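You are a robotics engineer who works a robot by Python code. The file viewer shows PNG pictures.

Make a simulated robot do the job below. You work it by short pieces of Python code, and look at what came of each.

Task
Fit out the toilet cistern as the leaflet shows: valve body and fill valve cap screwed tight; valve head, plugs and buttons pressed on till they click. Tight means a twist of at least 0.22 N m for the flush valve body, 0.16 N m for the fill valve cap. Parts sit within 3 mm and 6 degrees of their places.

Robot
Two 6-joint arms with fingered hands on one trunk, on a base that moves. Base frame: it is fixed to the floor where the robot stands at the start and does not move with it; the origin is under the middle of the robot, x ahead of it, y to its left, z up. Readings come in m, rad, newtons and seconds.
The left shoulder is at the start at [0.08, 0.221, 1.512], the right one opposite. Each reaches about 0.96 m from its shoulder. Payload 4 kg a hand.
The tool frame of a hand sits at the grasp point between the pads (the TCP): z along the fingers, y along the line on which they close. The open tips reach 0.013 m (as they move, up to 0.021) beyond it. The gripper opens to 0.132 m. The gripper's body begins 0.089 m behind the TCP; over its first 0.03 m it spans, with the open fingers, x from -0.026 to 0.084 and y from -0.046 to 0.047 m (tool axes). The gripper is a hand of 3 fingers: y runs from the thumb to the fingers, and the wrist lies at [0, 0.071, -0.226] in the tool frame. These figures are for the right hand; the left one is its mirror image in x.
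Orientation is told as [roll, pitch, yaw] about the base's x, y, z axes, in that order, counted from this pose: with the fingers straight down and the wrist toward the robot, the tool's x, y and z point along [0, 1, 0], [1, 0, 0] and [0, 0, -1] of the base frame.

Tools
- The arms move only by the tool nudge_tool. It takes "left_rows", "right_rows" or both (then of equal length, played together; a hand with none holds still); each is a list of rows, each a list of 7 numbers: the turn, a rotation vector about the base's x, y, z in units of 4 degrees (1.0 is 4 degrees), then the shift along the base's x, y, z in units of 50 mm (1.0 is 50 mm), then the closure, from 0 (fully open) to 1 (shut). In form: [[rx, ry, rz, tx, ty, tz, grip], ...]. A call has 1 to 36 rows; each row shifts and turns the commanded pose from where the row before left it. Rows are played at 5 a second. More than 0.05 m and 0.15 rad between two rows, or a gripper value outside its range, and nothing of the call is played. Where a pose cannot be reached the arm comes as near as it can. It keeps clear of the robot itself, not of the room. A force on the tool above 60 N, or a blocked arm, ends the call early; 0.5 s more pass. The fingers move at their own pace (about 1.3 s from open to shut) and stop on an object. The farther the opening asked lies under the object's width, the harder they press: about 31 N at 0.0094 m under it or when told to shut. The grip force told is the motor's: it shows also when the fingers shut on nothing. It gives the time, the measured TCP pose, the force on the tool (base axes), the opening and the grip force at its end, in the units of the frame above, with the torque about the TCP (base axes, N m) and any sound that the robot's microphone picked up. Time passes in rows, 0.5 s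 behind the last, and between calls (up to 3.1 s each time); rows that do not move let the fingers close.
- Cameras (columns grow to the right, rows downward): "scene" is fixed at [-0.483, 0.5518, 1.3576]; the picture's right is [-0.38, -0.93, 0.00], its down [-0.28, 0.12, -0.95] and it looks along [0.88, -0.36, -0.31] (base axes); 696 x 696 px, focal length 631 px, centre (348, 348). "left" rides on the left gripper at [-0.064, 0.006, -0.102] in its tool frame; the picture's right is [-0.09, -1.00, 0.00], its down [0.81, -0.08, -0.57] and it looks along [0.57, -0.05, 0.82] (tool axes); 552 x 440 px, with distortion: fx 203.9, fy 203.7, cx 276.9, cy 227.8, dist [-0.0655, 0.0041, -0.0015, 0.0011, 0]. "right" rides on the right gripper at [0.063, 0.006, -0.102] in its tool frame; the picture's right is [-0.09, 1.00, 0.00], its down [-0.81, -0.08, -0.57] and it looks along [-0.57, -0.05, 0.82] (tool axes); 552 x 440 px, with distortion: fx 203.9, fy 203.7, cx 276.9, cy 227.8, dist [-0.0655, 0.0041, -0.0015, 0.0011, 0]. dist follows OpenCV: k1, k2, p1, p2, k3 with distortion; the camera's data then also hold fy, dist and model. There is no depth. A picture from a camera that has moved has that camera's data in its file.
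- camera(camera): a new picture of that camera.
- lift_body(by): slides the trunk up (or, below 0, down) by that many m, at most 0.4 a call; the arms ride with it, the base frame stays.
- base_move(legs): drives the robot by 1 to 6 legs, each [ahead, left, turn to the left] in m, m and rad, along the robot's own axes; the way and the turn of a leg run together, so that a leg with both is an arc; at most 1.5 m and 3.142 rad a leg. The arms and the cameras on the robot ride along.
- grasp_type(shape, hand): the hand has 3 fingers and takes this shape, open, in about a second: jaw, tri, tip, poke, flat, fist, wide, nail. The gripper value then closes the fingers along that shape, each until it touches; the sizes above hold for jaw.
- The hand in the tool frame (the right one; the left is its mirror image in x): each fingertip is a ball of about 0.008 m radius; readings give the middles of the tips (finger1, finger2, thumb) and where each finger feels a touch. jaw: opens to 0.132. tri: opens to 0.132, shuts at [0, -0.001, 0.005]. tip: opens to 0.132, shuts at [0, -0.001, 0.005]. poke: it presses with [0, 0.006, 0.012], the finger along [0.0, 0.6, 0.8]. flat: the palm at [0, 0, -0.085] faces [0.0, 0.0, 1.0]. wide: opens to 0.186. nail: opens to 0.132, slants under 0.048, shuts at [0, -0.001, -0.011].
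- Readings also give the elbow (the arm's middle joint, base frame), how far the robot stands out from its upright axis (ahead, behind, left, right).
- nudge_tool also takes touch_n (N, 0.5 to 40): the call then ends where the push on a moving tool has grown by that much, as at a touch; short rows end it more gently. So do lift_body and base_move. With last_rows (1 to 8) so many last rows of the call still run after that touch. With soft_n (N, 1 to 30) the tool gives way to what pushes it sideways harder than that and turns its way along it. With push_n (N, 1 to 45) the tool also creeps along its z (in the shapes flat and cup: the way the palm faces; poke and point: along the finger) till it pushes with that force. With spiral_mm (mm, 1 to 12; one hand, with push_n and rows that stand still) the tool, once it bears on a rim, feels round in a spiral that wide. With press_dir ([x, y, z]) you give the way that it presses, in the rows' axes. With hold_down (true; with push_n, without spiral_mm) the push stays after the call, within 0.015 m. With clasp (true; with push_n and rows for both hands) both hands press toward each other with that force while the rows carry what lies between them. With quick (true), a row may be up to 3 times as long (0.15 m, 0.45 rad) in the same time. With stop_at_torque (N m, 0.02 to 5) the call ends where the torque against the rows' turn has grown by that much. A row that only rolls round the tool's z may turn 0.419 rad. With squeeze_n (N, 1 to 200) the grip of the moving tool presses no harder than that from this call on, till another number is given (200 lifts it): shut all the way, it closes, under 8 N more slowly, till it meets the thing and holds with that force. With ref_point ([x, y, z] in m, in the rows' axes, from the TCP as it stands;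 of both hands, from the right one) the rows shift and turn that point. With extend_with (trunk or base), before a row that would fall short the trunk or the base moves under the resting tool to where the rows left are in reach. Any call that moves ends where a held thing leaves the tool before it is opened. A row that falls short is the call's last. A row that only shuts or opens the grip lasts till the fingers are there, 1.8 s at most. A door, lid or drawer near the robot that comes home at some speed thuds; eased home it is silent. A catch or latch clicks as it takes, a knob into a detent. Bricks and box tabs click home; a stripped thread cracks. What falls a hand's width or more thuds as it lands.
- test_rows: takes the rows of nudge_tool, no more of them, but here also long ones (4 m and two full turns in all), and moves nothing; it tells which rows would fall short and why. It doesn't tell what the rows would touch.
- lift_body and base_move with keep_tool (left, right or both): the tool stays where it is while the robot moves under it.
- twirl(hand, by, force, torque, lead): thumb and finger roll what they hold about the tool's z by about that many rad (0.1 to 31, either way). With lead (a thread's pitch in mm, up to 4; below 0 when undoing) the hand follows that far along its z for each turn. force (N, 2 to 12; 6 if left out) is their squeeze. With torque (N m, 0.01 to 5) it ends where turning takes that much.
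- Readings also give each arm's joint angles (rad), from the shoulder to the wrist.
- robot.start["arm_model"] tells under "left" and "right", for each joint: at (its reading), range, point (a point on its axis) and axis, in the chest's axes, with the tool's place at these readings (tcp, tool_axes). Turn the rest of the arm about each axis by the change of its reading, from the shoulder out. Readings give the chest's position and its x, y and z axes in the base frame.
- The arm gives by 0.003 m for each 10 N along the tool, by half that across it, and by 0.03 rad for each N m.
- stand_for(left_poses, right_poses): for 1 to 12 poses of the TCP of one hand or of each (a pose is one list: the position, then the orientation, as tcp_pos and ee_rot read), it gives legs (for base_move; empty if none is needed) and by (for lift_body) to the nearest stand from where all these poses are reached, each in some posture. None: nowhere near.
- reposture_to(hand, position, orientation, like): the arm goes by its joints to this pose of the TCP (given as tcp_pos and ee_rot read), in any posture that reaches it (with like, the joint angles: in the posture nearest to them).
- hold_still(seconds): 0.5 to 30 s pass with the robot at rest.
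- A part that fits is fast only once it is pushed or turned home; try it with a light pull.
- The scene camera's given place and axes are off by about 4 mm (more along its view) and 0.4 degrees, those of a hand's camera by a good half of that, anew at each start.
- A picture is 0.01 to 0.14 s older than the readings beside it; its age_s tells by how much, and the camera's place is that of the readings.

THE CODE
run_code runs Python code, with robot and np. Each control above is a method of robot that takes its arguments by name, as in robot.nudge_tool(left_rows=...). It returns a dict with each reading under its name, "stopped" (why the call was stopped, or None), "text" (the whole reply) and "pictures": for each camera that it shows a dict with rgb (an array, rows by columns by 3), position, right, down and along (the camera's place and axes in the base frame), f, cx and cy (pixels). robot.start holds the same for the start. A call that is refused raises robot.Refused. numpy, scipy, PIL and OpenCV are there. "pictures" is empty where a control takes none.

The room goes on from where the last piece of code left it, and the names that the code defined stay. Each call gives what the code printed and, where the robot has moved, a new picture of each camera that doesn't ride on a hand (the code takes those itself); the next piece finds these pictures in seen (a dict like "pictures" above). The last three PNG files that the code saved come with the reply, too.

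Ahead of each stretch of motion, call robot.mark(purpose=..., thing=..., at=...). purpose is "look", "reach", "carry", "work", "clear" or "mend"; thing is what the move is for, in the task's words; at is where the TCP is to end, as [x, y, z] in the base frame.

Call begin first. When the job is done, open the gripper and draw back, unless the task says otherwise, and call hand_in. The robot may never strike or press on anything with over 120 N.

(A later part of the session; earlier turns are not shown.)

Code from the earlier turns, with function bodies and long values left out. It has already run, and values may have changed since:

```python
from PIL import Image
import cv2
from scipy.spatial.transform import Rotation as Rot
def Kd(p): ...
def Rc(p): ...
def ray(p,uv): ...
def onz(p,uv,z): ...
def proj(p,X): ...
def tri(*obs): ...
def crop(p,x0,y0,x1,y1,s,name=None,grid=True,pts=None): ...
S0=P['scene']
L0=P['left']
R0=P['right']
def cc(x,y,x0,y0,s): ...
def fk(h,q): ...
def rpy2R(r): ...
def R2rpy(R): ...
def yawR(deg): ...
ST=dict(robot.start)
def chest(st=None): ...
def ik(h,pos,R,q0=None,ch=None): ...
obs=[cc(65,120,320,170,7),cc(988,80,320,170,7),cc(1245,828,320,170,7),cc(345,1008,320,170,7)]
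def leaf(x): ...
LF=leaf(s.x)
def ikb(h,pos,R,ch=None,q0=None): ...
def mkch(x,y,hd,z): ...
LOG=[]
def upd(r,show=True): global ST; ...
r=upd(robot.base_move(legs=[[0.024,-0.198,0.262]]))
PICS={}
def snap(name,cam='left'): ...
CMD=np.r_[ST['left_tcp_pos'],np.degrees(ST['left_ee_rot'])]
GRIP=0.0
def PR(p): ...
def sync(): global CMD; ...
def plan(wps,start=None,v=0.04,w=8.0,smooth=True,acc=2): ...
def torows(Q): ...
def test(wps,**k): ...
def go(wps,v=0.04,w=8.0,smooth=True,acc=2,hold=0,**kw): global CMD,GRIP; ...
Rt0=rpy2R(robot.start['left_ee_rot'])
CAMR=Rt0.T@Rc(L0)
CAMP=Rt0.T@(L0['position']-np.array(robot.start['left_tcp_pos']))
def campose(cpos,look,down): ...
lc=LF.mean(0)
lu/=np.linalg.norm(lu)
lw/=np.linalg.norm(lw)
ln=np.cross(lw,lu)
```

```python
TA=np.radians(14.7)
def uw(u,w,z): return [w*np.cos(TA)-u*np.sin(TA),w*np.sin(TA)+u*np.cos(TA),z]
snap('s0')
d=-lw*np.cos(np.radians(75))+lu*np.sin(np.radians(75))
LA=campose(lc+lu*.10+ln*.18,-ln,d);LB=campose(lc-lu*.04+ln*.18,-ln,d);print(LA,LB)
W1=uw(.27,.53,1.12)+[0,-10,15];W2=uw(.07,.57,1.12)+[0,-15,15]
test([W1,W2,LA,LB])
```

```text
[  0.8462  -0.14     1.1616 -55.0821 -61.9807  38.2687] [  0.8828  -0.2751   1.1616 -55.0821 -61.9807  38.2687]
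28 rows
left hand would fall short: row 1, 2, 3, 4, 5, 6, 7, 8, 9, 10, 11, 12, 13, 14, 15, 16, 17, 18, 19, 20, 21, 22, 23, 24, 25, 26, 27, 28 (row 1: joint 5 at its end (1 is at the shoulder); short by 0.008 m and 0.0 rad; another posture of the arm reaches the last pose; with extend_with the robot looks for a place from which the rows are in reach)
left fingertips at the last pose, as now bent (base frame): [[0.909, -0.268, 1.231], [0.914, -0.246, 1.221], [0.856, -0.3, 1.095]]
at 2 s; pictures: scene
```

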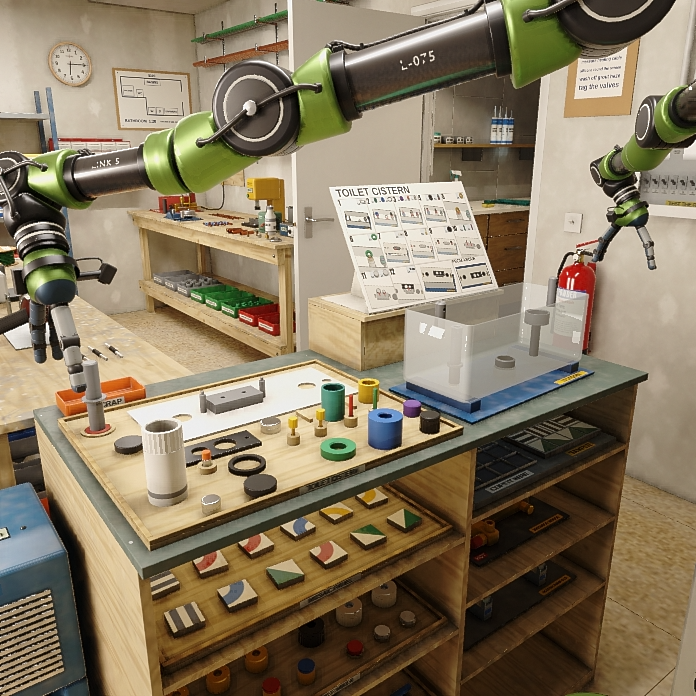

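```python
def chk(wps,start=None,q0=None,ch=None,every=1,**k):
    Q=plan(wps,start=start,**k);q=np.array(ST['left_joint angles'] if q0 is None else q0,float);out=[]
    for p in Q[1:]:
        if q[3]<.4: q=q.copy();q[3]+=.2;q[1]-=.1
        q,e=ik('left',p[:3],PR(p),q,ch);out.append(np.r_[q,e])
    out=np.array(out);print('n',len(out),'max err',out[:,7].max().round(4),'q4 min',out[:,3].min().round(2),'q6 min',out[:,5].min().round(2),'q7',out[:,6].min().round(2),out[:,6].max().round(2),'last',out[-1,:7].round(2))
    return out
W0=list(CMD[:3]+[.015,-.005,.0])+[0,-8,15]
W1=uw(.27,.62,1.11)+[0,-28,15];W2=uw(.07,.66,1.11)+[-5,-34,15]
chk([W0,W1,W2,LA,LB]);test([W0,W1,W2,LA,LB])
```

```text
n 29 max err 0.051 q4 min 0.41 q6 min -2.01 q7 -0.83 0.11 last [-0.6   0.96  0.    0.59  0.34 -0.94  0.1 ]
29 rows
left hand would fall short: row 2, 3, 4, 5, 6, 7, 8, 9, 10, 11, 12, 13, 14, 15, 16, 17, 18, 19, 20, 21, 22, 23, 24, 25, 26, 27, 28, 29 (row 2: joint 5 at its end (1 is at the shoulder); short by 0.015 m and 0.087 rad; another posture of the arm reaches the last pose; with extend_with the robot looks for a place from which the rows are in reach)
left fingertips at the last pose, as now bent (base frame): [[0.909, -0.268, 1.23], [0.914, -0.246, 1.221], [0.856, -0.3, 1.094]]
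at 2 s; pictures: scene
```

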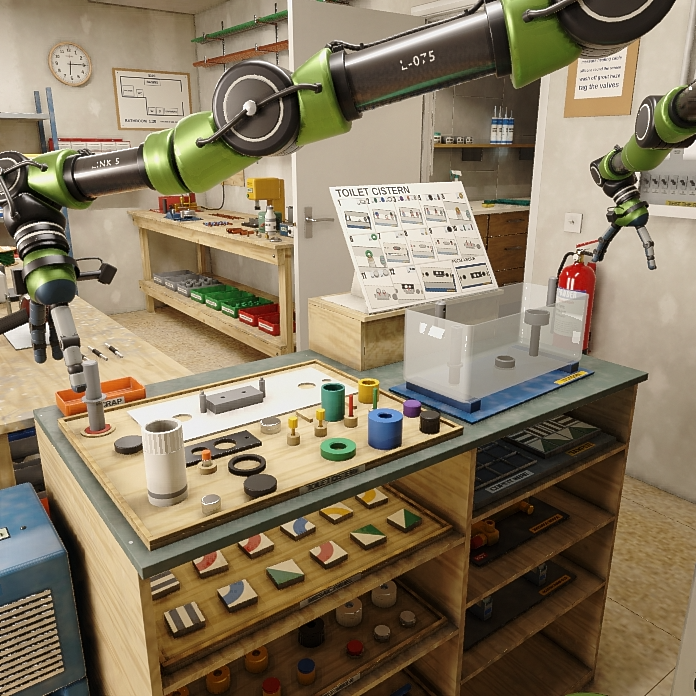

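```python
W0=list(CMD[:3]+[.06,.01,.0])+[0,-16,15]
W1=uw(.29,.67,1.10)+[0,-42,15];W2=uw(.08,.70,1.10)+[-5,-48,15]
o=chk([W0,W1,W2,LA,LB]);print(o.round(2))
print(W0,W1,W2)
for W in (W1,W2): print(np.array(W[:3])+PR(W)@CAMP, np.array(W[:3])+PR(W)@[0,-.075,.005])
o,v=ray(S0,(90,362));print('valve top',o+v*(0.6285-o[0])/v[0])
```

```text
n 30 max err 0.0017 q4 min 0.21 q6 min -2.01 q7 -0.77 0.1 last [-0.6   0.96  0.    0.59  0.34 -0.94  0.1 ]
[[ 0.72  1.19  0.    0.21 -0.44 -1.88 -0.76  0.  ]
 [ 0.72  1.12  0.    0.37 -0.38 -1.9  -0.77  0.  ]
 [ 0.72  1.02  0.    0.57 -0.3  -1.92 -0.77  0.  ]
 [ 0.69  0.91  0.    0.8  -0.23 -1.97 -0.75  0.  ]
 [ 0.65  0.8   0.    1.   -0.17 -2.01 -0.71  0.  ]
 [ 0.61  0.72  0.    1.15 -0.11 -2.01 -0.65  0.  ]
 [ 0.57  0.65  0.    1.28 -0.05 -2.   -0.59  0.  ]
 [ 0.52  0.59  0.    1.37 -0.   -1.97 -0.52  0.  ]
 [ 0.46  0.54  0.    1.45  0.03 -1.96 -0.46  0.  ]
 [ 0.4   0.5   0.    1.5   0.05 -1.95 -0.4   0.  ]
 [ 0.34  0.47  0.    1.55  0.06 -1.95 -0.35  0.  ]
 [ 0.28  0.44  0.    1.59  0.08 -1.94 -0.29  0.  ]
 [ 0.21  0.42  0.    1.61  0.09 -1.92 -0.23  0.  ]
 [ 0.15  0.41  0.    1.62  0.11 -1.91 -0.17  0.  ]
 [ 0.1   0.41  0.    1.63  0.15 -1.89 -0.12  0.  ]
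 [ 0.05  0.41  0.    1.62  0.19 -1.86 -0.08  0.  ]
 [-0.    0.42  0.    1.61  0.23 -1.82 -0.04  0.  ]
 [-0.06  0.43  0.    1.59  0.27 -1.77 -0.01  0.  ]
 [-0.11  0.45  0.    1.56  0.29 -1.72  0.02  0.  ]
 [-0.16  0.46  0.    1.53  0.32 -1.66  0.04  0.  ]
 [-0.21  0.49  0.    1.48  0.34 -1.59  0.05  0.  ]
 [-0.25  0.52  0.    1.43  0.36 -1.52  0.05  0.  ]
 [-0.3   0.55  0.    1.36  0.37 -1.45  0.05  0.  ]
 [-0.35  0.59  0.    1.28  0.38 -1.37  0.04  0.  ]
 [-0.39  0.64  0.    1.19  0.39 -1.29  0.03  0.  ]
 [-0.44  0.7   0.    1.08  0.38 -1.21  0.04  0.  ]
 [-0.5   0.76  0.    0.97  0.36 -1.14  0.07  0.  ]
 [-0.54  0.84  0.    0.83  0.35 -1.06  0.09  0.  ]
 [-0.58  0.92  0.    0.68  0.34 -0.98  0.1   0.  ]
 [-0.6   0.96  0.    0.59  0.34 -0.94  0.1   0.  ]]
[np.float64(0.445), np.float64(0.6127), np.float64(1.0843), 0, -16, 15] [np.float64(0.574479590430244), np.float64(0.450525471176824), 1.1, 0, -42, 15] [np.float64(0.6567867913763293), np.float64(0.25501198143143405), 1.1, -5, -48, 15]
[0.529  0.3726 1.179 ] [0.5239 0.437  1.0461]
[0.5976 0.1828 1.1753] [0.612  0.2426 1.0409]
valve top [0.6285 0.5727 1.0056]
at 2 s; pictures: none, as the robot has not moved
```

```python
W0=list(CMD[:3]+[.065,.0,.0])+[0,-21,15]
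W1=uw(.29,.68,1.10)+[0,-47,15];W2=uw(.08,.70,1.10)+[-5,-50,15]
o=chk([W0,W1]);r=robot.test_rows(left_rows=torows(plan([W0,W1,W2,LA])));print(r['text'])
if 'fall short' not in r['text'] or 'no row' in r['text'].lower():
    robot.mark(purpose='look',thing='leaflet',at=list(map(float,LA[:3])))
    go([W0,W1]);snap('s1')
    go([W2]);snap('s2')
    crop(PICS['s0'],0,0,552,440,2.5,'a.png');crop(PICS['s1'],0,0,552,440,2.5,'b.png');crop(PICS['s2'],0,0,552,440,2.5,'c.png')
```

```text
n 10 max err 0.0 q4 min 0.3 q6 min -1.98 q7 -0.81 -0.48 last [ 0.5   0.53  0.    1.43  0.06 -1.86 -0.48]
every row is in reach
left fingertips at the last pose, as now bent (base frame): [[0.872, -0.132, 1.231], [0.877, -0.11, 1.222], [0.819, -0.165, 1.095]]
t 5.5 pos [0.5816 0.4524 1.1003] rpy [  0.   -47.1   15.13] F [-0.1, 0.0, -0.2] M [-0.02, 0.0, -0.01] open 0.1322 gf 0.0 | stopped: None | left joints allow a turn about the tool's z of: [2.443, -3.491]
   err mm [-2.6 -0.7  0.3] deg [ 0.03 -0.09  0.13] q [0.504, 0.517, 0.0, 1.463, 0.066, -1.869, -0.48] chest z 1.513
t 8.0 pos [0.6542 0.253  1.1004] rpy [ -5.21 -49.79  15.18] F [0.4, 0.7, 0.1] M [-0.01, -0.01, -0.01] open 0.1322 gf 0.1 | stopped: None | left joints allow a turn about the tool's z of: [2.618, -3.142]
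   err mm [-2.6 -2.   0.4] deg [-0.19  0.17  0.02] q [0.152, 0.377, 0.0, 1.67, 0.099, -1.887, -0.175] chest z 1.5126
at 8 s; pictures: scene, a.png, b.png, c.png
```

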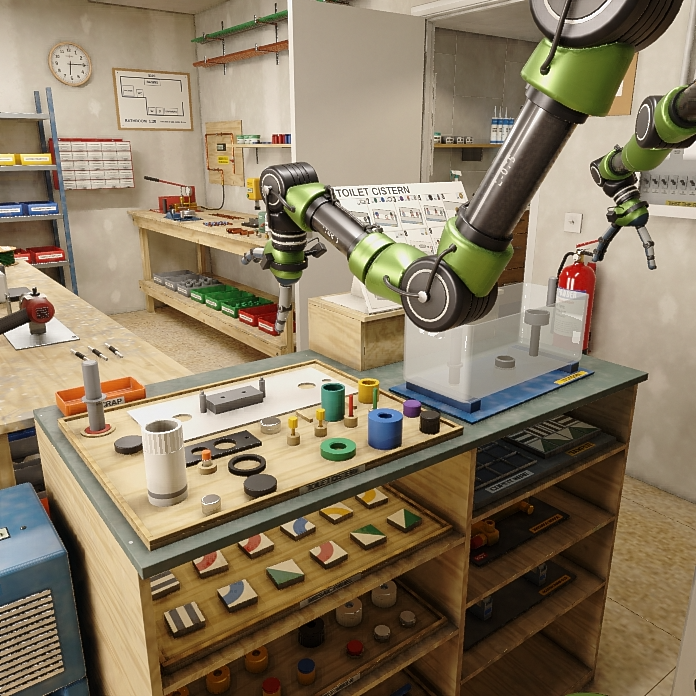

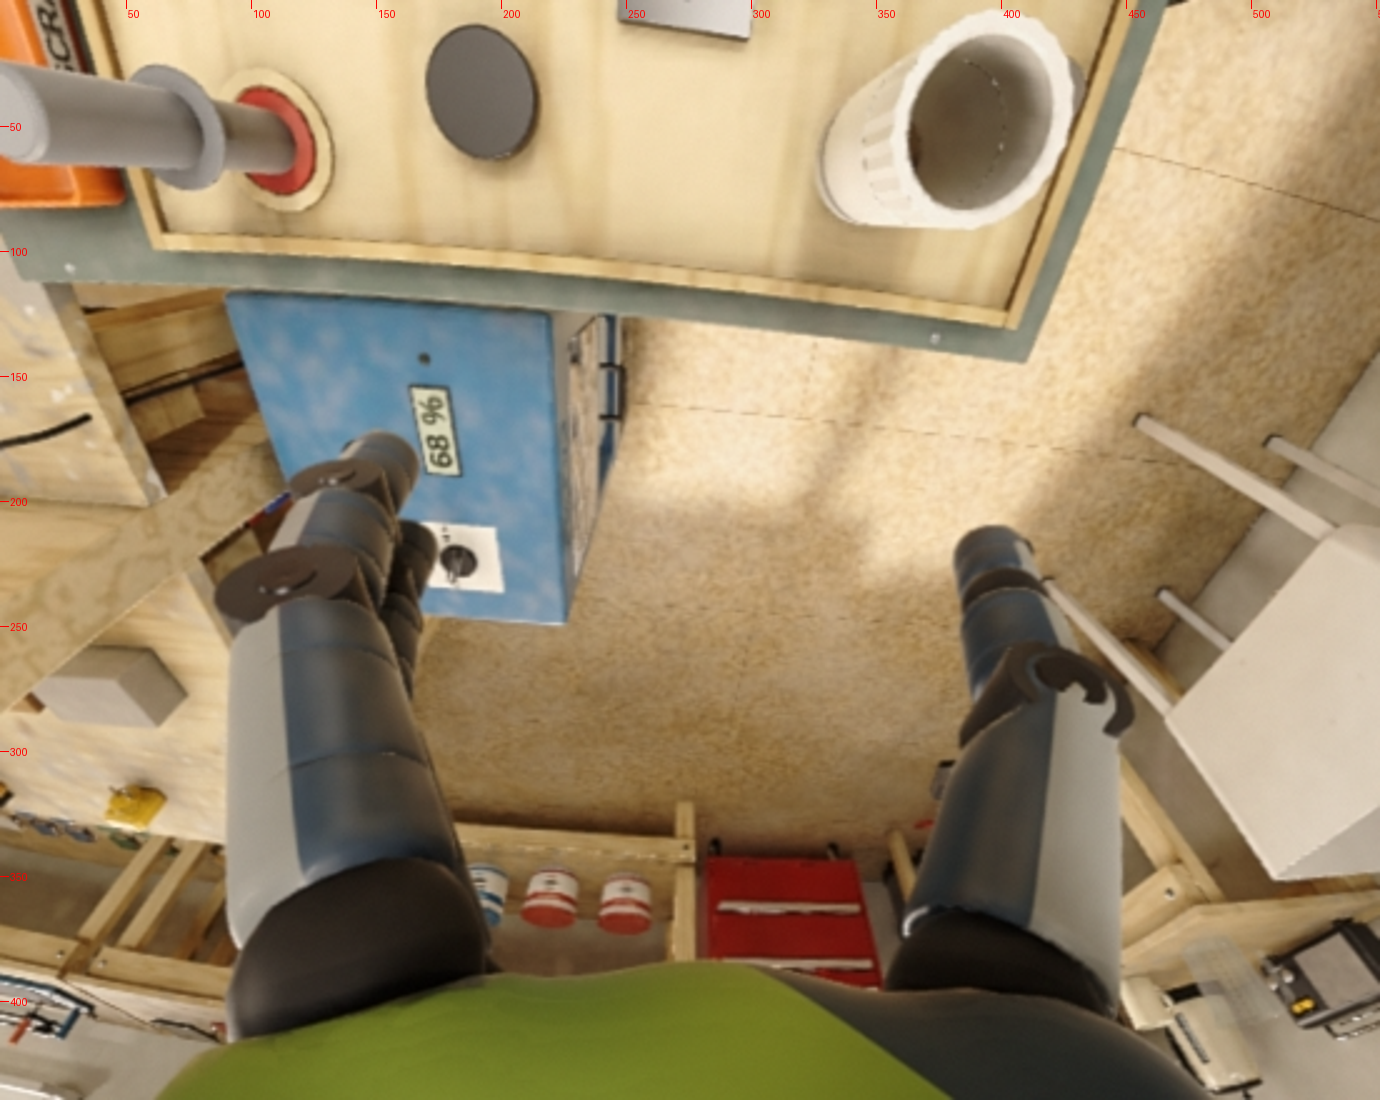

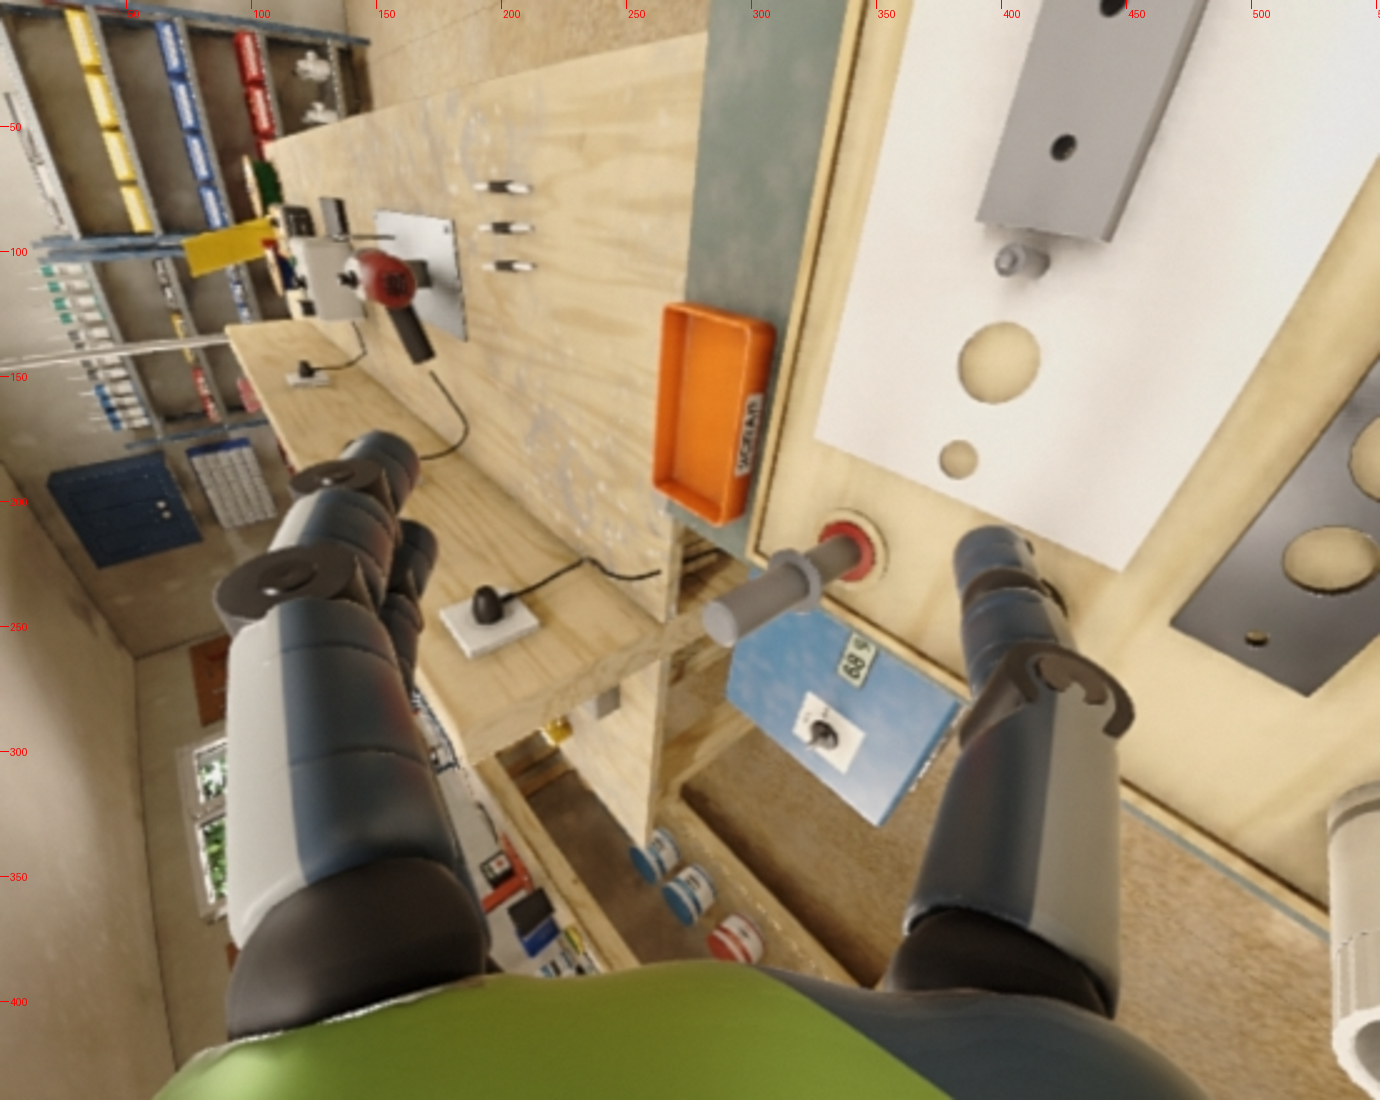

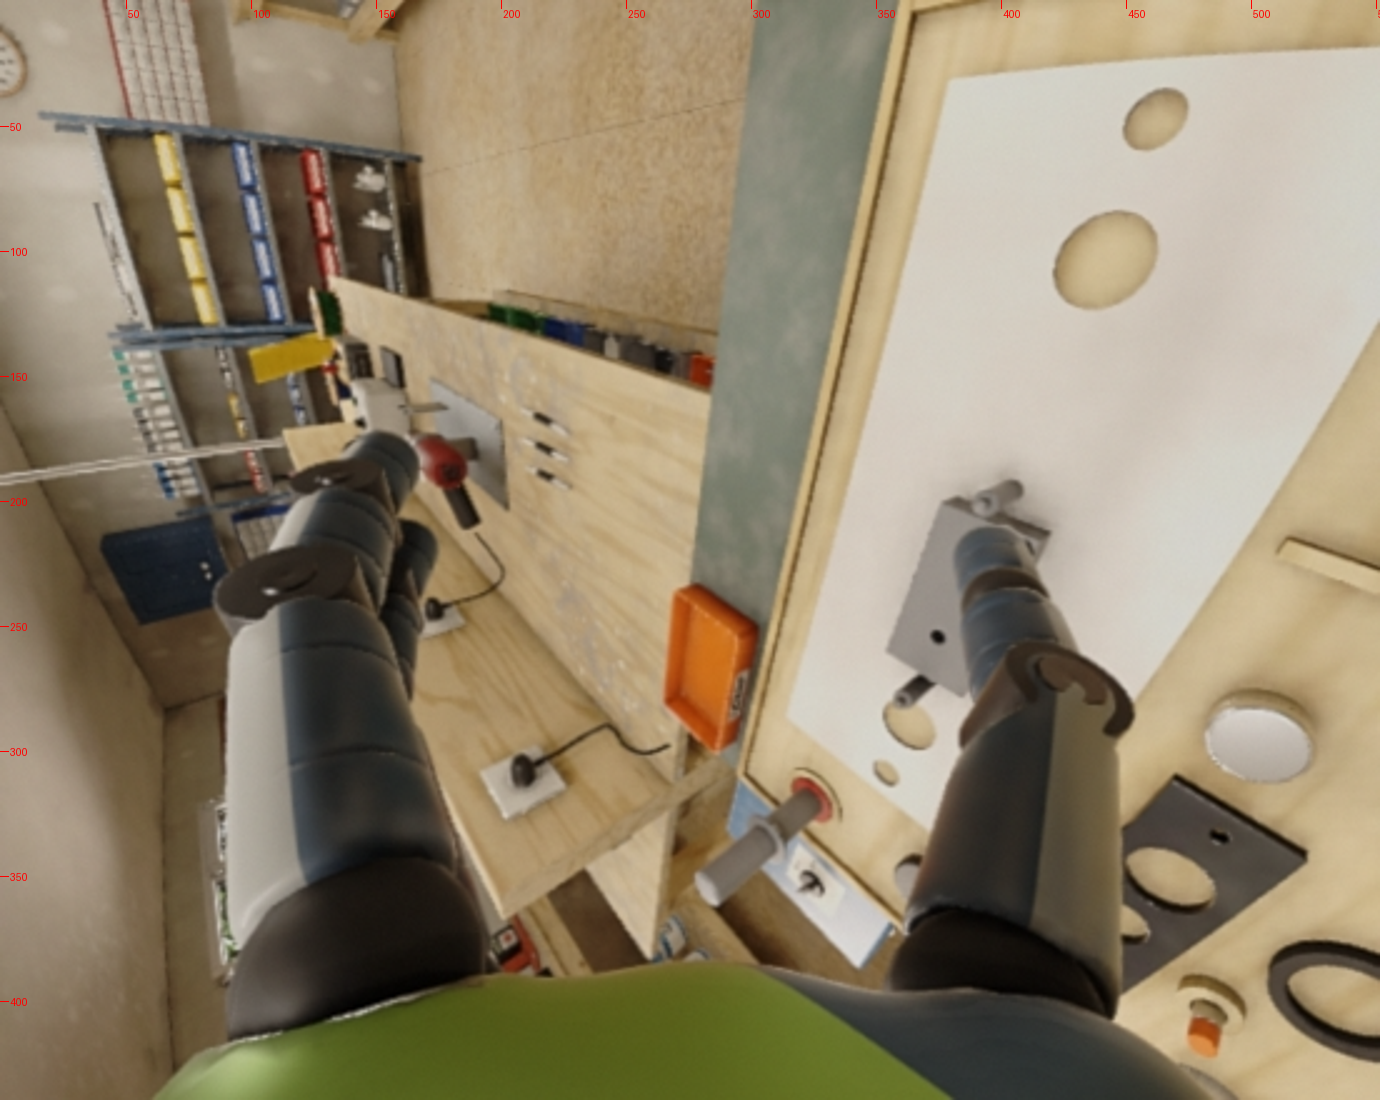

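```python
go([LA]);p=snap('la')
def rect(p,x0=0,x1=1,y0=0,y1=1,s=3600,LFq=None):
    Lq=LF if LFq is None else LFq
    W=np.linalg.norm(Lq[1]-Lq[0]);H=np.linalg.norm(Lq[3]-Lq[0]);nx=int((x1-x0)*W*s);ny=int((y1-y0)*H*s)
    a,b=np.meshgrid(np.linspace(x0,x1,nx),np.linspace(y0,y1,ny))
    X=Lq[0]+a[...,None]*(Lq[1]-Lq[0])+b[...,None]*(Lq[3]-Lq[0])
    return remap(p,X)
def remap(p,X,interp=cv2.INTER_LANCZOS4):
    Xc=(X-np.array(p['position']))@Rc(p);K,d=Kd(p)
    x=Xc[...,0]/Xc[...,2];y=Xc[...,1]/Xc[...,2];r2=x*x+y*y;f=1+d[0]*r2+d[1]*r2*r2
    u=(x*f+2*d[2]*x*y+d[3]*(r2+2*x*x))*K[0,0]+K[0,2];v=(y*f+d[2]*(r2+2*y*y)+2*d[3]*x*y)*K[1,1]+K[1,2]
    u[Xc[...,2]<=0]=-10
    return cv2.remap(p['rgb'],u.astype('f'),v.astype('f'),interp)
Image.fromarray(rect(p,-.03,1.03,-.03,1.03)).save('a.png')
crop(p,0,0,552,440,2,'b.png')
```

```text
t 11.4 pos [ 0.8442 -0.1418  1.1617] rpy [-55.12 -61.88  38.27] F [-1.3, 0.7, 0.8] M [0.01, 0.11, -0.03] open 0.1323 gf 0.1 | stopped: None | left joints allow a turn about the tool's z of: [3.142, -2.618]
   err mm [-2.  -1.8  0.1] deg [-0.08  0.07 -0.03] q [-0.408, 0.651, 0.0, 1.175, 0.401, -1.262, 0.021] chest z 1.5137
at 11 s; pictures: scene, a.png, b.png
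```

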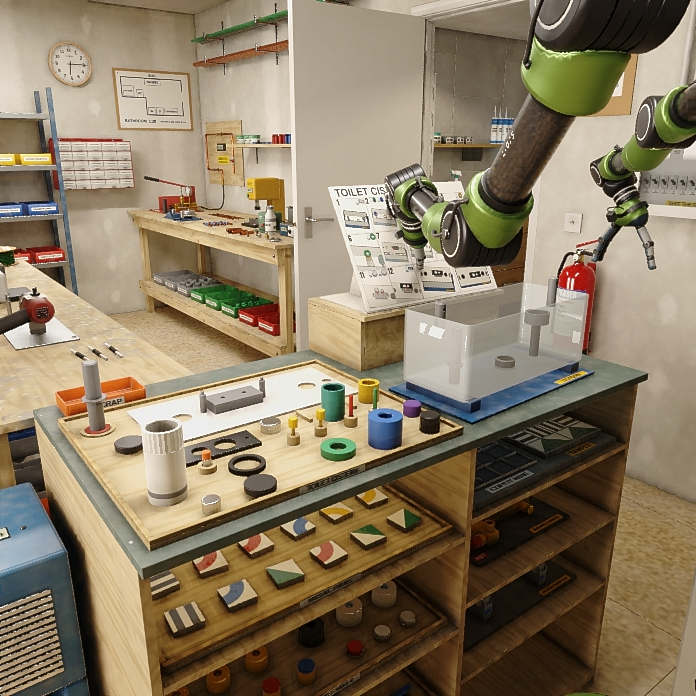

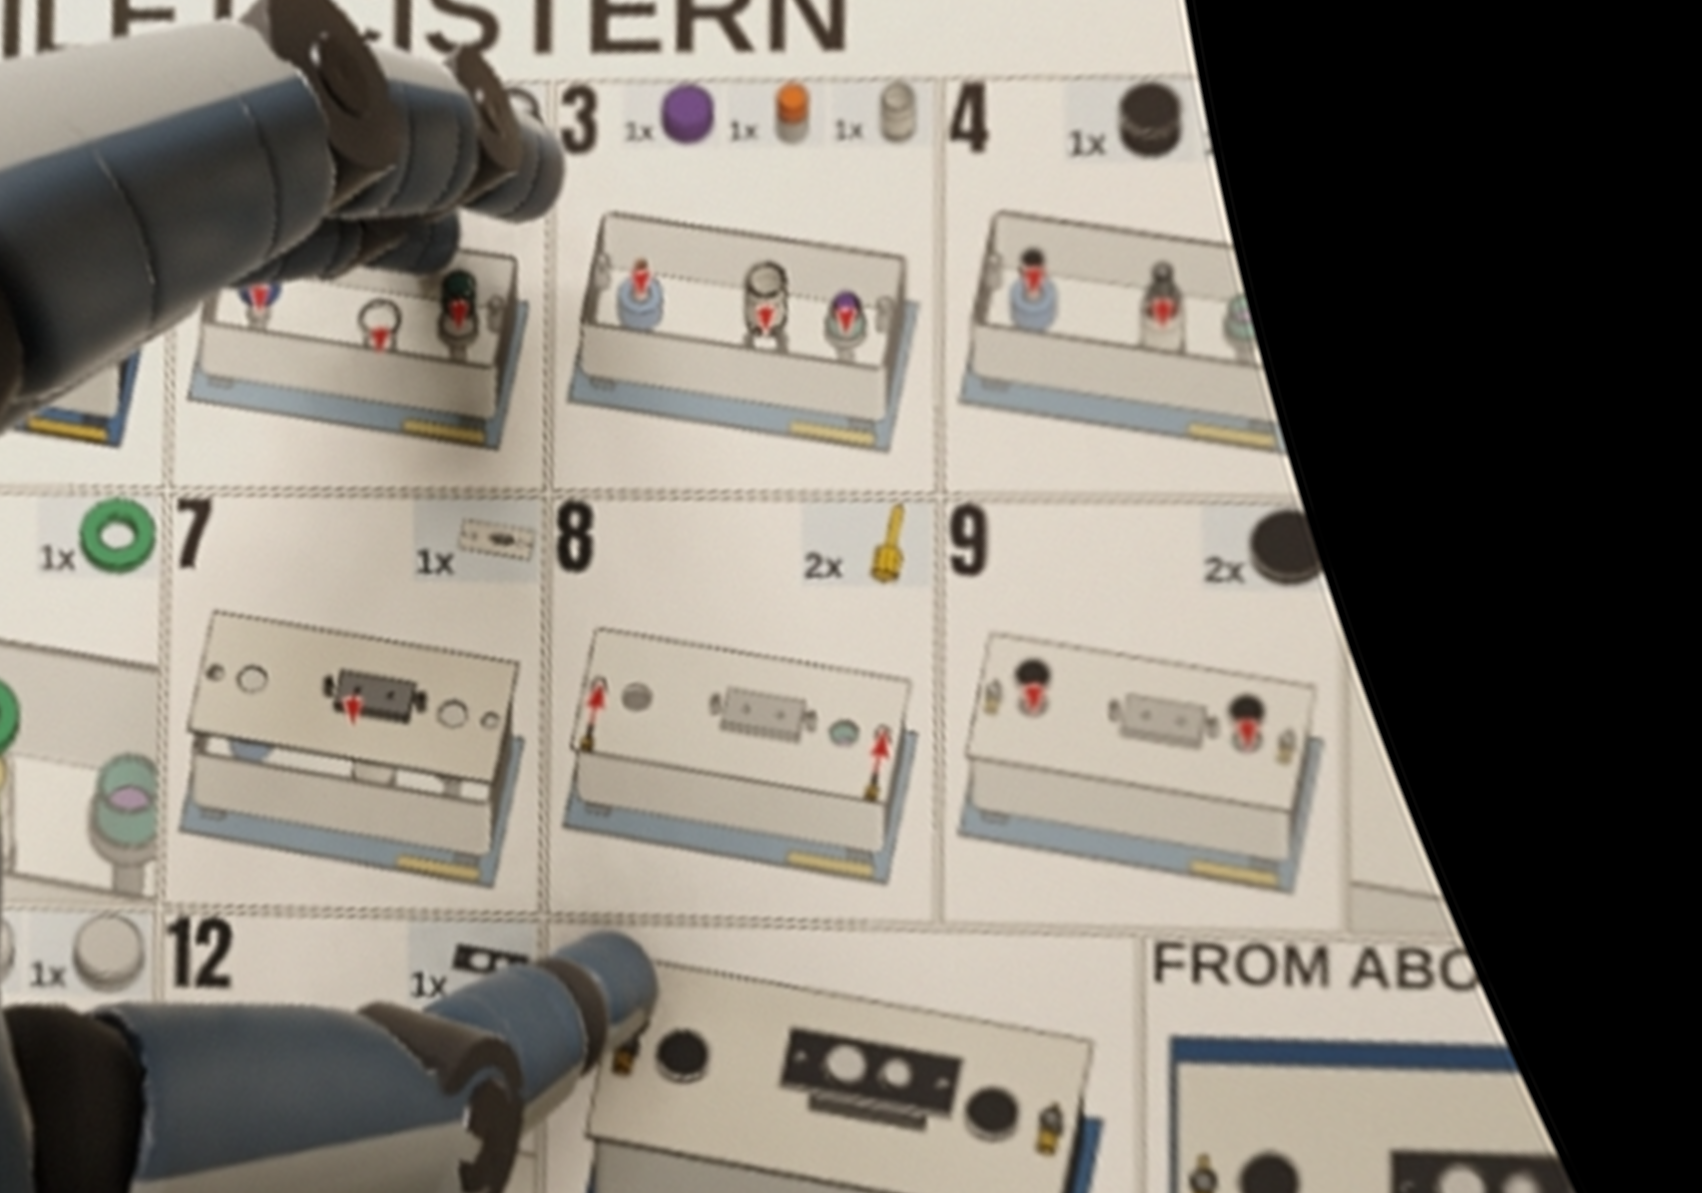

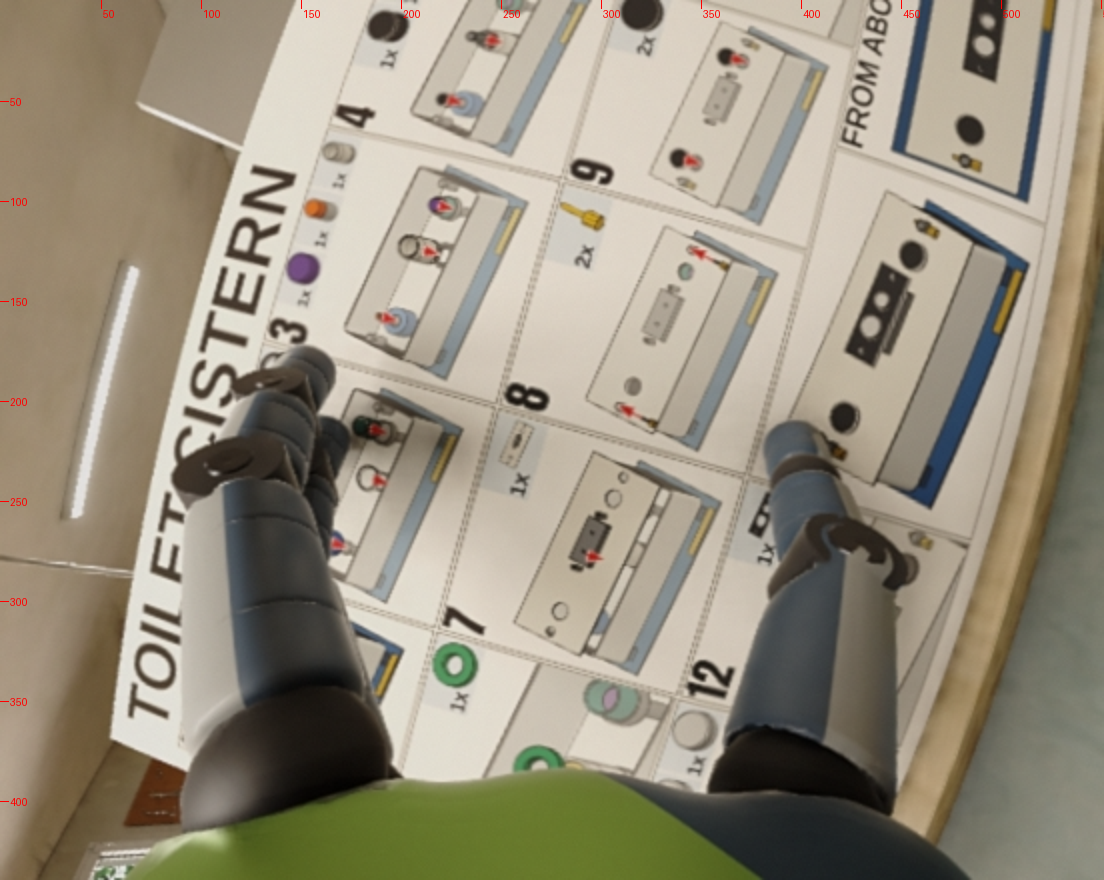

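```python
pa=PICS['la']
print(tri((S0,obs[0]),(pa,cc(111,738,0,0,2))))
crop(pa,130,0,552,260,4,'a.png')
feats=[((572,222),(570,200)),] 
for s_,h_ in [(cc(570,198,320,170,7),cc(303,268,0,0,2)),(cc(773,190,320,170,7),cc(387,25,0,0,2)),(cc(378,468,320,170,7),cc(455,664,0,0,2)),(cc(750,729,320,170,7),cc(845,417,0,0,2)),(cc(891,735,320,170,7),cc(912,255,0,0,2)),(cc(1011,748,320,170,7),cc(970,130,0,0,2)),(cc(460,718,320,170,7),cc(693,731,0,0,2))]:
    X,e=tri((S0,s_),(pa,h_));print(X,e,(X-lc)@ln)
```

```text
(array([0.8849, 0.0367, 1.2712]), [0.0007, 0.0007])
[ 0.9097 -0.1582  1.2392] [0.0006, 0.0006] 0.04864086960950485
[ 0.9229 -0.2449  1.2379] [0.0001, 0.0001] 0.05669425225790088
[ 0.8415 -0.0547  1.1617] [0.0016, 0.0016] 0.04472648733593028
[ 0.8201 -0.1839  1.0683] [0.0018, 0.0018] 0.04671571442547455
[ 0.8318 -0.2471  1.0588] [0.0013, 0.0013] 0.04674592689526885
[ 0.8386 -0.3017  1.0488] [0.0006, 0.0006] 0.04856167562037487
[ 0.7993 -0.0645  1.0858] [0.0023, 0.0023] 0.04554626861937291
at 11 s; pictures: a.png
```

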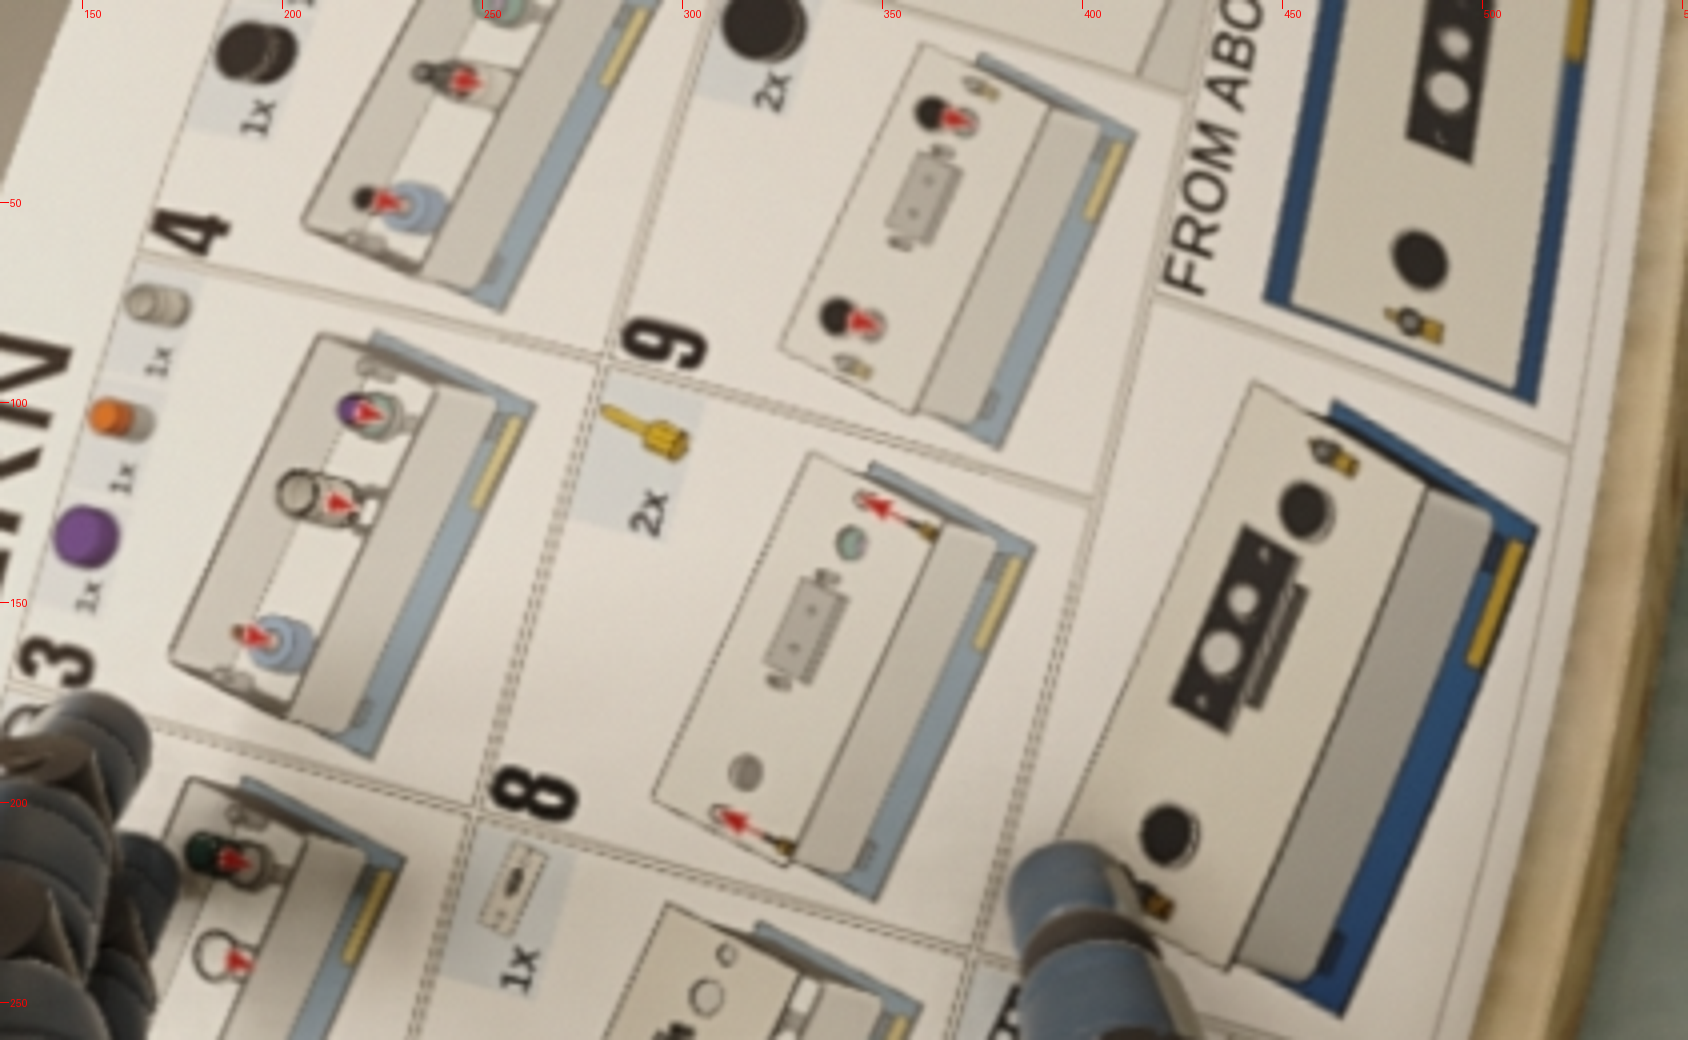

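```python
print(LOG[-1]['text'])
o=np.array(S0['position']);k=((lc+ln*.047-o)@ln)/((lc-o)@ln);LF=o+(LF-o)*k;lc=LF.mean(0);print(LF,k)
R=rpy2R(ST['left_ee_rot'])
for t in ST['left_fingertips']: print((np.array(ST['left_tcp_pos'])+R@t-lc)@ln)
S1=snap('sc1','scene')
print(np.abs(S1['rgb'][185:200,330:380].astype(int)-S0['rgb'][185:200,330:380]).mean())
```

```text
time: 11.4
left_tcp_pos: [0.8442, -0.1418, 1.1617]
left_ee_rot: [-0.962, -1.08, 0.668]
left_force: [-1.3, 0.7, 0.8]
left_moment: [0.01, 0.11, -0.03]
left_opening: 0.1323
left_grip_force: 0.1
left_shape: jaw
left_fingertips: [[-0.0121, 0.0738, 0.0055], [0.0126, 0.0736, 0.0052], [-0.0009, -0.0757, 0.0037]]
left_touch: [-, -, [0.0045, -0.0794, 0.0095]]
left_joint angles: [-0.408, 0.651, 0.0, 1.175, 0.401, -1.262, 0.021]
left_elbow: [0.324, 0.006, 1.2358]
right_tcp_pos: [0.7398, -0.715, 1.0837]
right_ee_rot: [0.002, 0.002, 0.261]
right_force: [-0.5, 1.6, 0.7]
right_moment: [0.02, 0.01, -0.02]
right_opening: 0.1322
right_grip_force: 0.0
right_shape: jaw
right_fingertips: [[0.0124, 0.0739, 0.0048], [-0.012, 0.0738, 0.0045], [-0.0001, -0.0751, 0.004]]
right_joint angles: [0.728, 1.194, 0.0, 0.197, -0.471, -1.911, -0.768]
right_elbow: [0.5085, -0.5482, 1.4121]
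left joints allow a turn about the tool's z of: [3.142, -2.618]
trunk travel left (down, up): [-0.765, 0.075]
robot x, y, heading: [0.0524, -0.1934, 0.263]
stands out: [0.834, 0.29, 0.312, 0.739]
chest position: [0.0555, -0.1935, 1.5137]
chest axes: [[0.9657, 0.2597, -0.0032], [-0.2597, 0.9657, 0.002], [0.0036, -0.0011, 1.0]]
[[ 0.876   0.0404  1.2707]
 [ 0.9878 -0.3722  1.2707]
 [ 0.8469 -0.4104  1.0091]
 [ 0.7352  0.0023  1.0091]] 0.9579689293099827
0.02154867491876356
0.007622541239953215
0.00896195084518895
41.623555555555555
at 11 s; pictures: none, as the robot has not moved
```

```python
_upd=upd
def upd(r,show=True):
    global ST
    ST={k:v for k,v in ST.items() if 'touch' not in k}
    _upd(r,show)
    if show and 'left_touch' in r: print('   touch',r['left_touch'])
    return r
LB=campose(lc-lu*.035+ln*.175,-ln,d)
Wb=CMD.copy();Wb[:3]+=ln*.035-lu*.005
chk([Wb,LB])
robot.mark(purpose='look',thing='leaflet',at=list(map(float,LB[:3])))
go([Wb,LB]);p=snap('lb')
Image.fromarray(rect(p,.35,1.03,-.03,1.03,s=4500)).save('a.png')
crop(p,0,0,552,440,2,'b.png')
```

```text
n 6 max err 0.0 q4 min 1.14 q6 min -1.3 q7 0.02 0.17 last [-0.57  0.68  0.    1.14  0.31 -1.2   0.17]
t 13.1 pos [ 0.8243 -0.2378  1.1677] rpy [-55.46 -61.94  38.56] F [-0.3, 0.2, 0.3] M [0.04, -0.01, -0.01] open 0.1323 gf 0.2 | stopped: None | left joints allow a turn about the tool's z of: [3.316, -2.443]
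   err mm [-2.4 -1.  -1. ] deg [-0.17 -0.08 -0.04] q [-0.572, 0.66, 0.0, 1.176, 0.305, -1.211, 0.18] chest z 1.5128
at 13 s; pictures: scene, a.png, b.png
```

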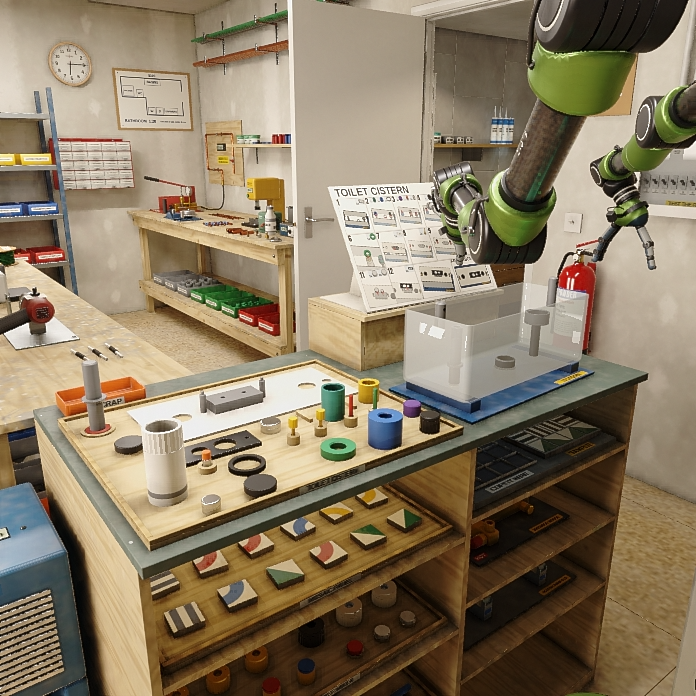

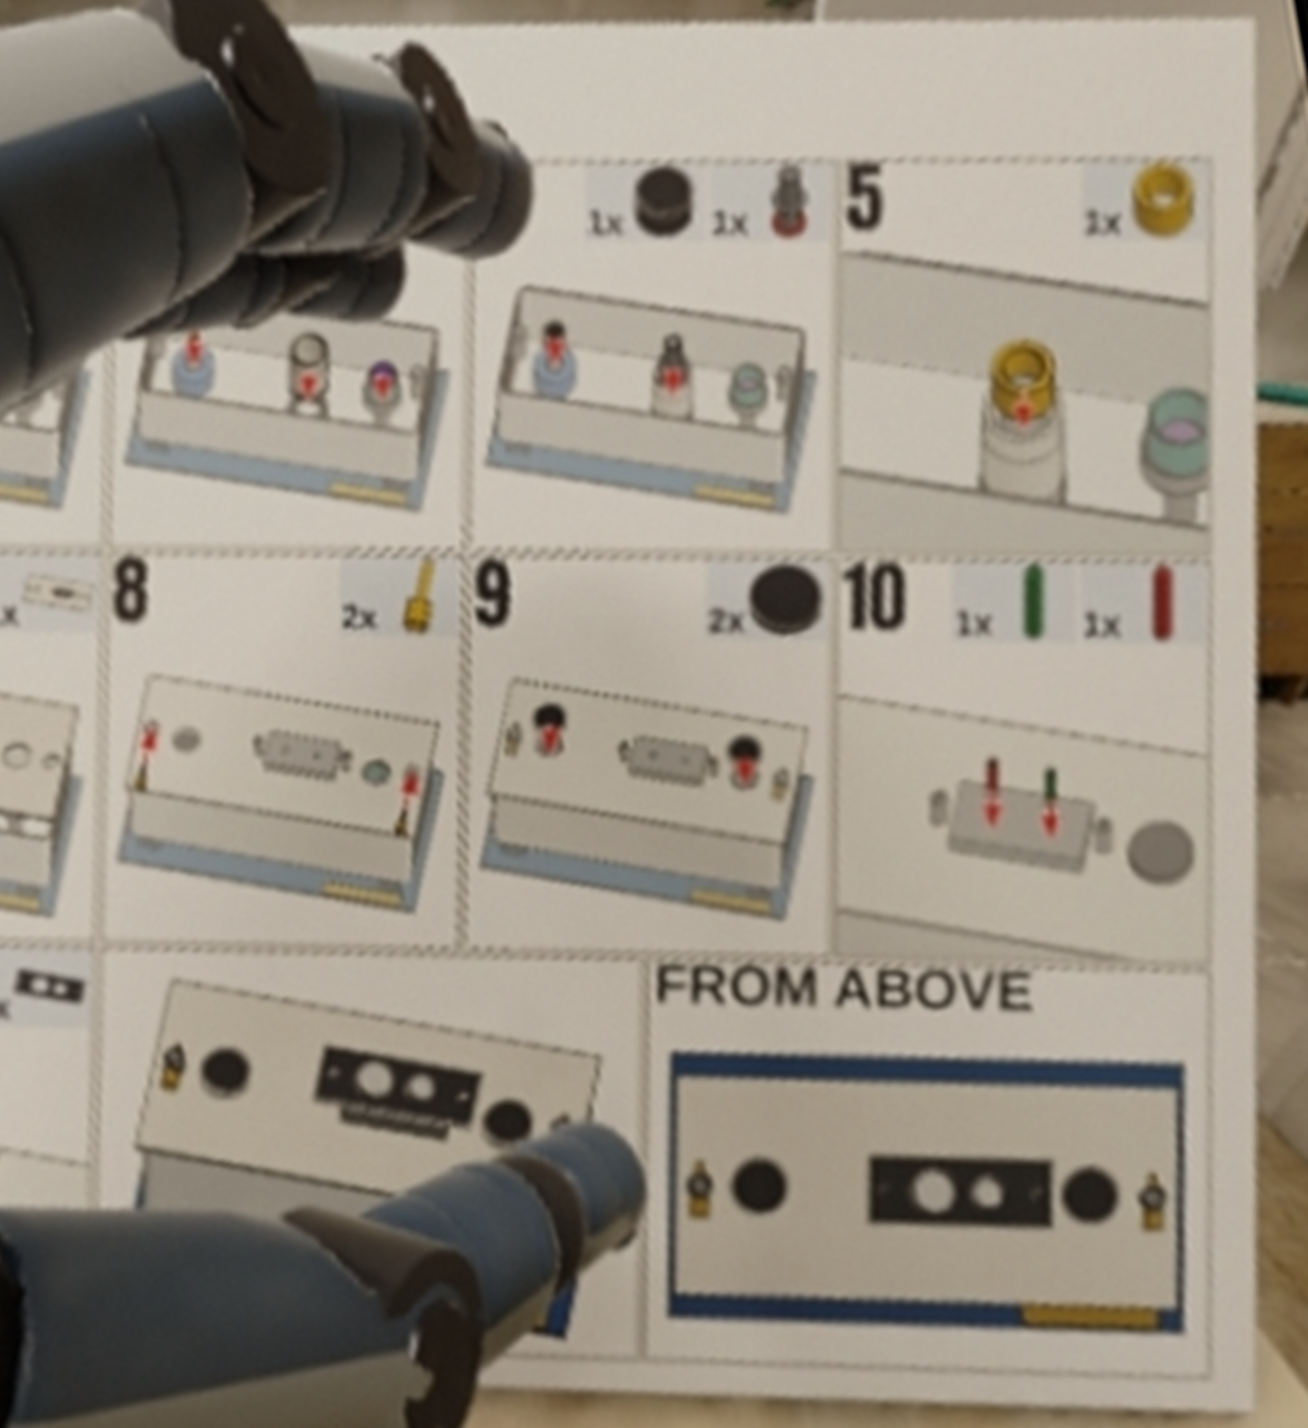

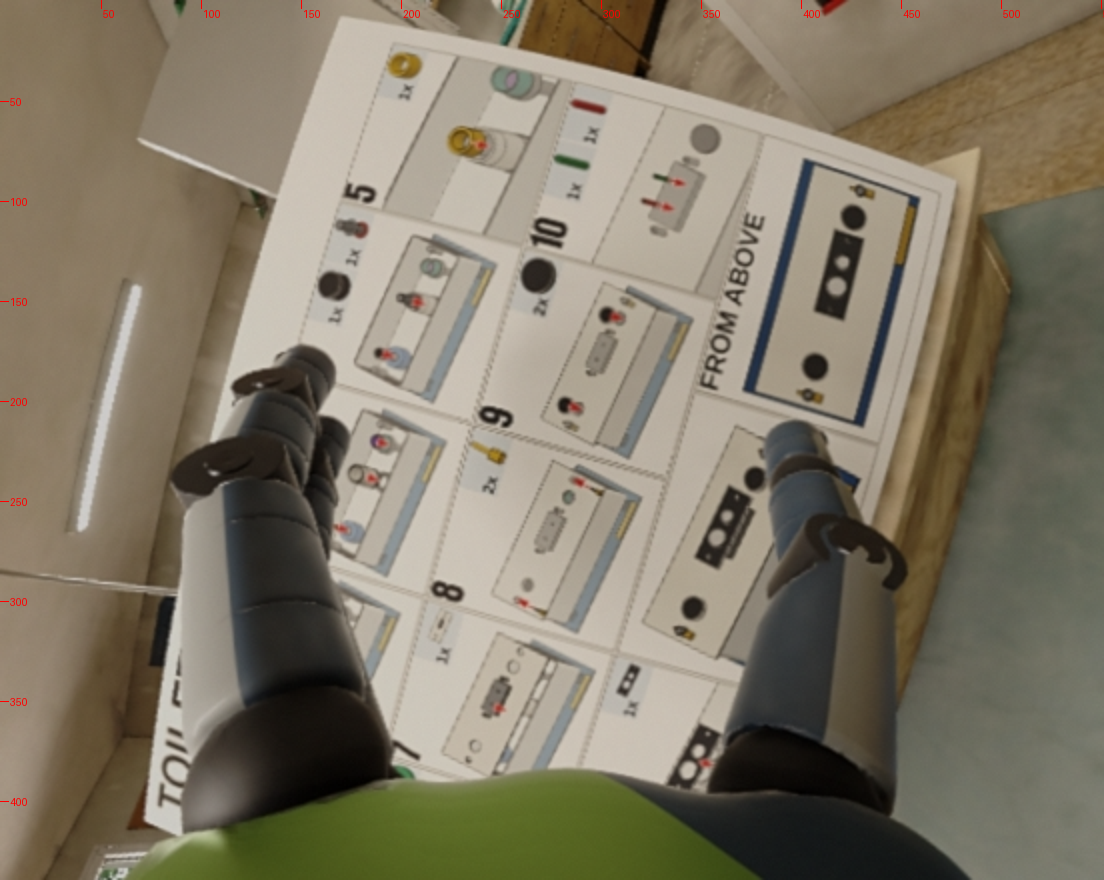

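```python
LC=campose(lc+lu*.235+ln*.168,-ln,d)
chk([LC])
robot.mark(purpose='look',thing='leaflet',at=list(map(float,LC[:3])))
go([LC]);p=snap('lc')
Image.fromarray(rect(p,-.03,.55,-.03,1.03,s=4500)).save('a.png')
crop(p,0,0,552,440,2,'b.png')
```

```text
n 9 max err 0.0 q4 min 1.17 q6 min -1.52 q7 -0.17 0.15 last [-0.1   0.43  0.    1.54  0.53 -1.52 -0.17]
t 15.5 pos [0.7597 0.024  1.1636] rpy [-55.41 -61.99  38.5 ] F [-0.4, 0.0, 0.2] M [0.0, -0.03, 0.01] open 0.1323 gf 0.1 | stopped: None | left joints allow a turn about the tool's z of: [2.618, -3.316]
   err mm [-2.3 -1.4 -1.7] deg [-0.11 -0.1  -0.05] q [-0.106, 0.414, 0.0, 1.574, 0.534, -1.532, -0.166] chest z 1.5129
at 16 s; pictures: scene, a.png, b.png
```

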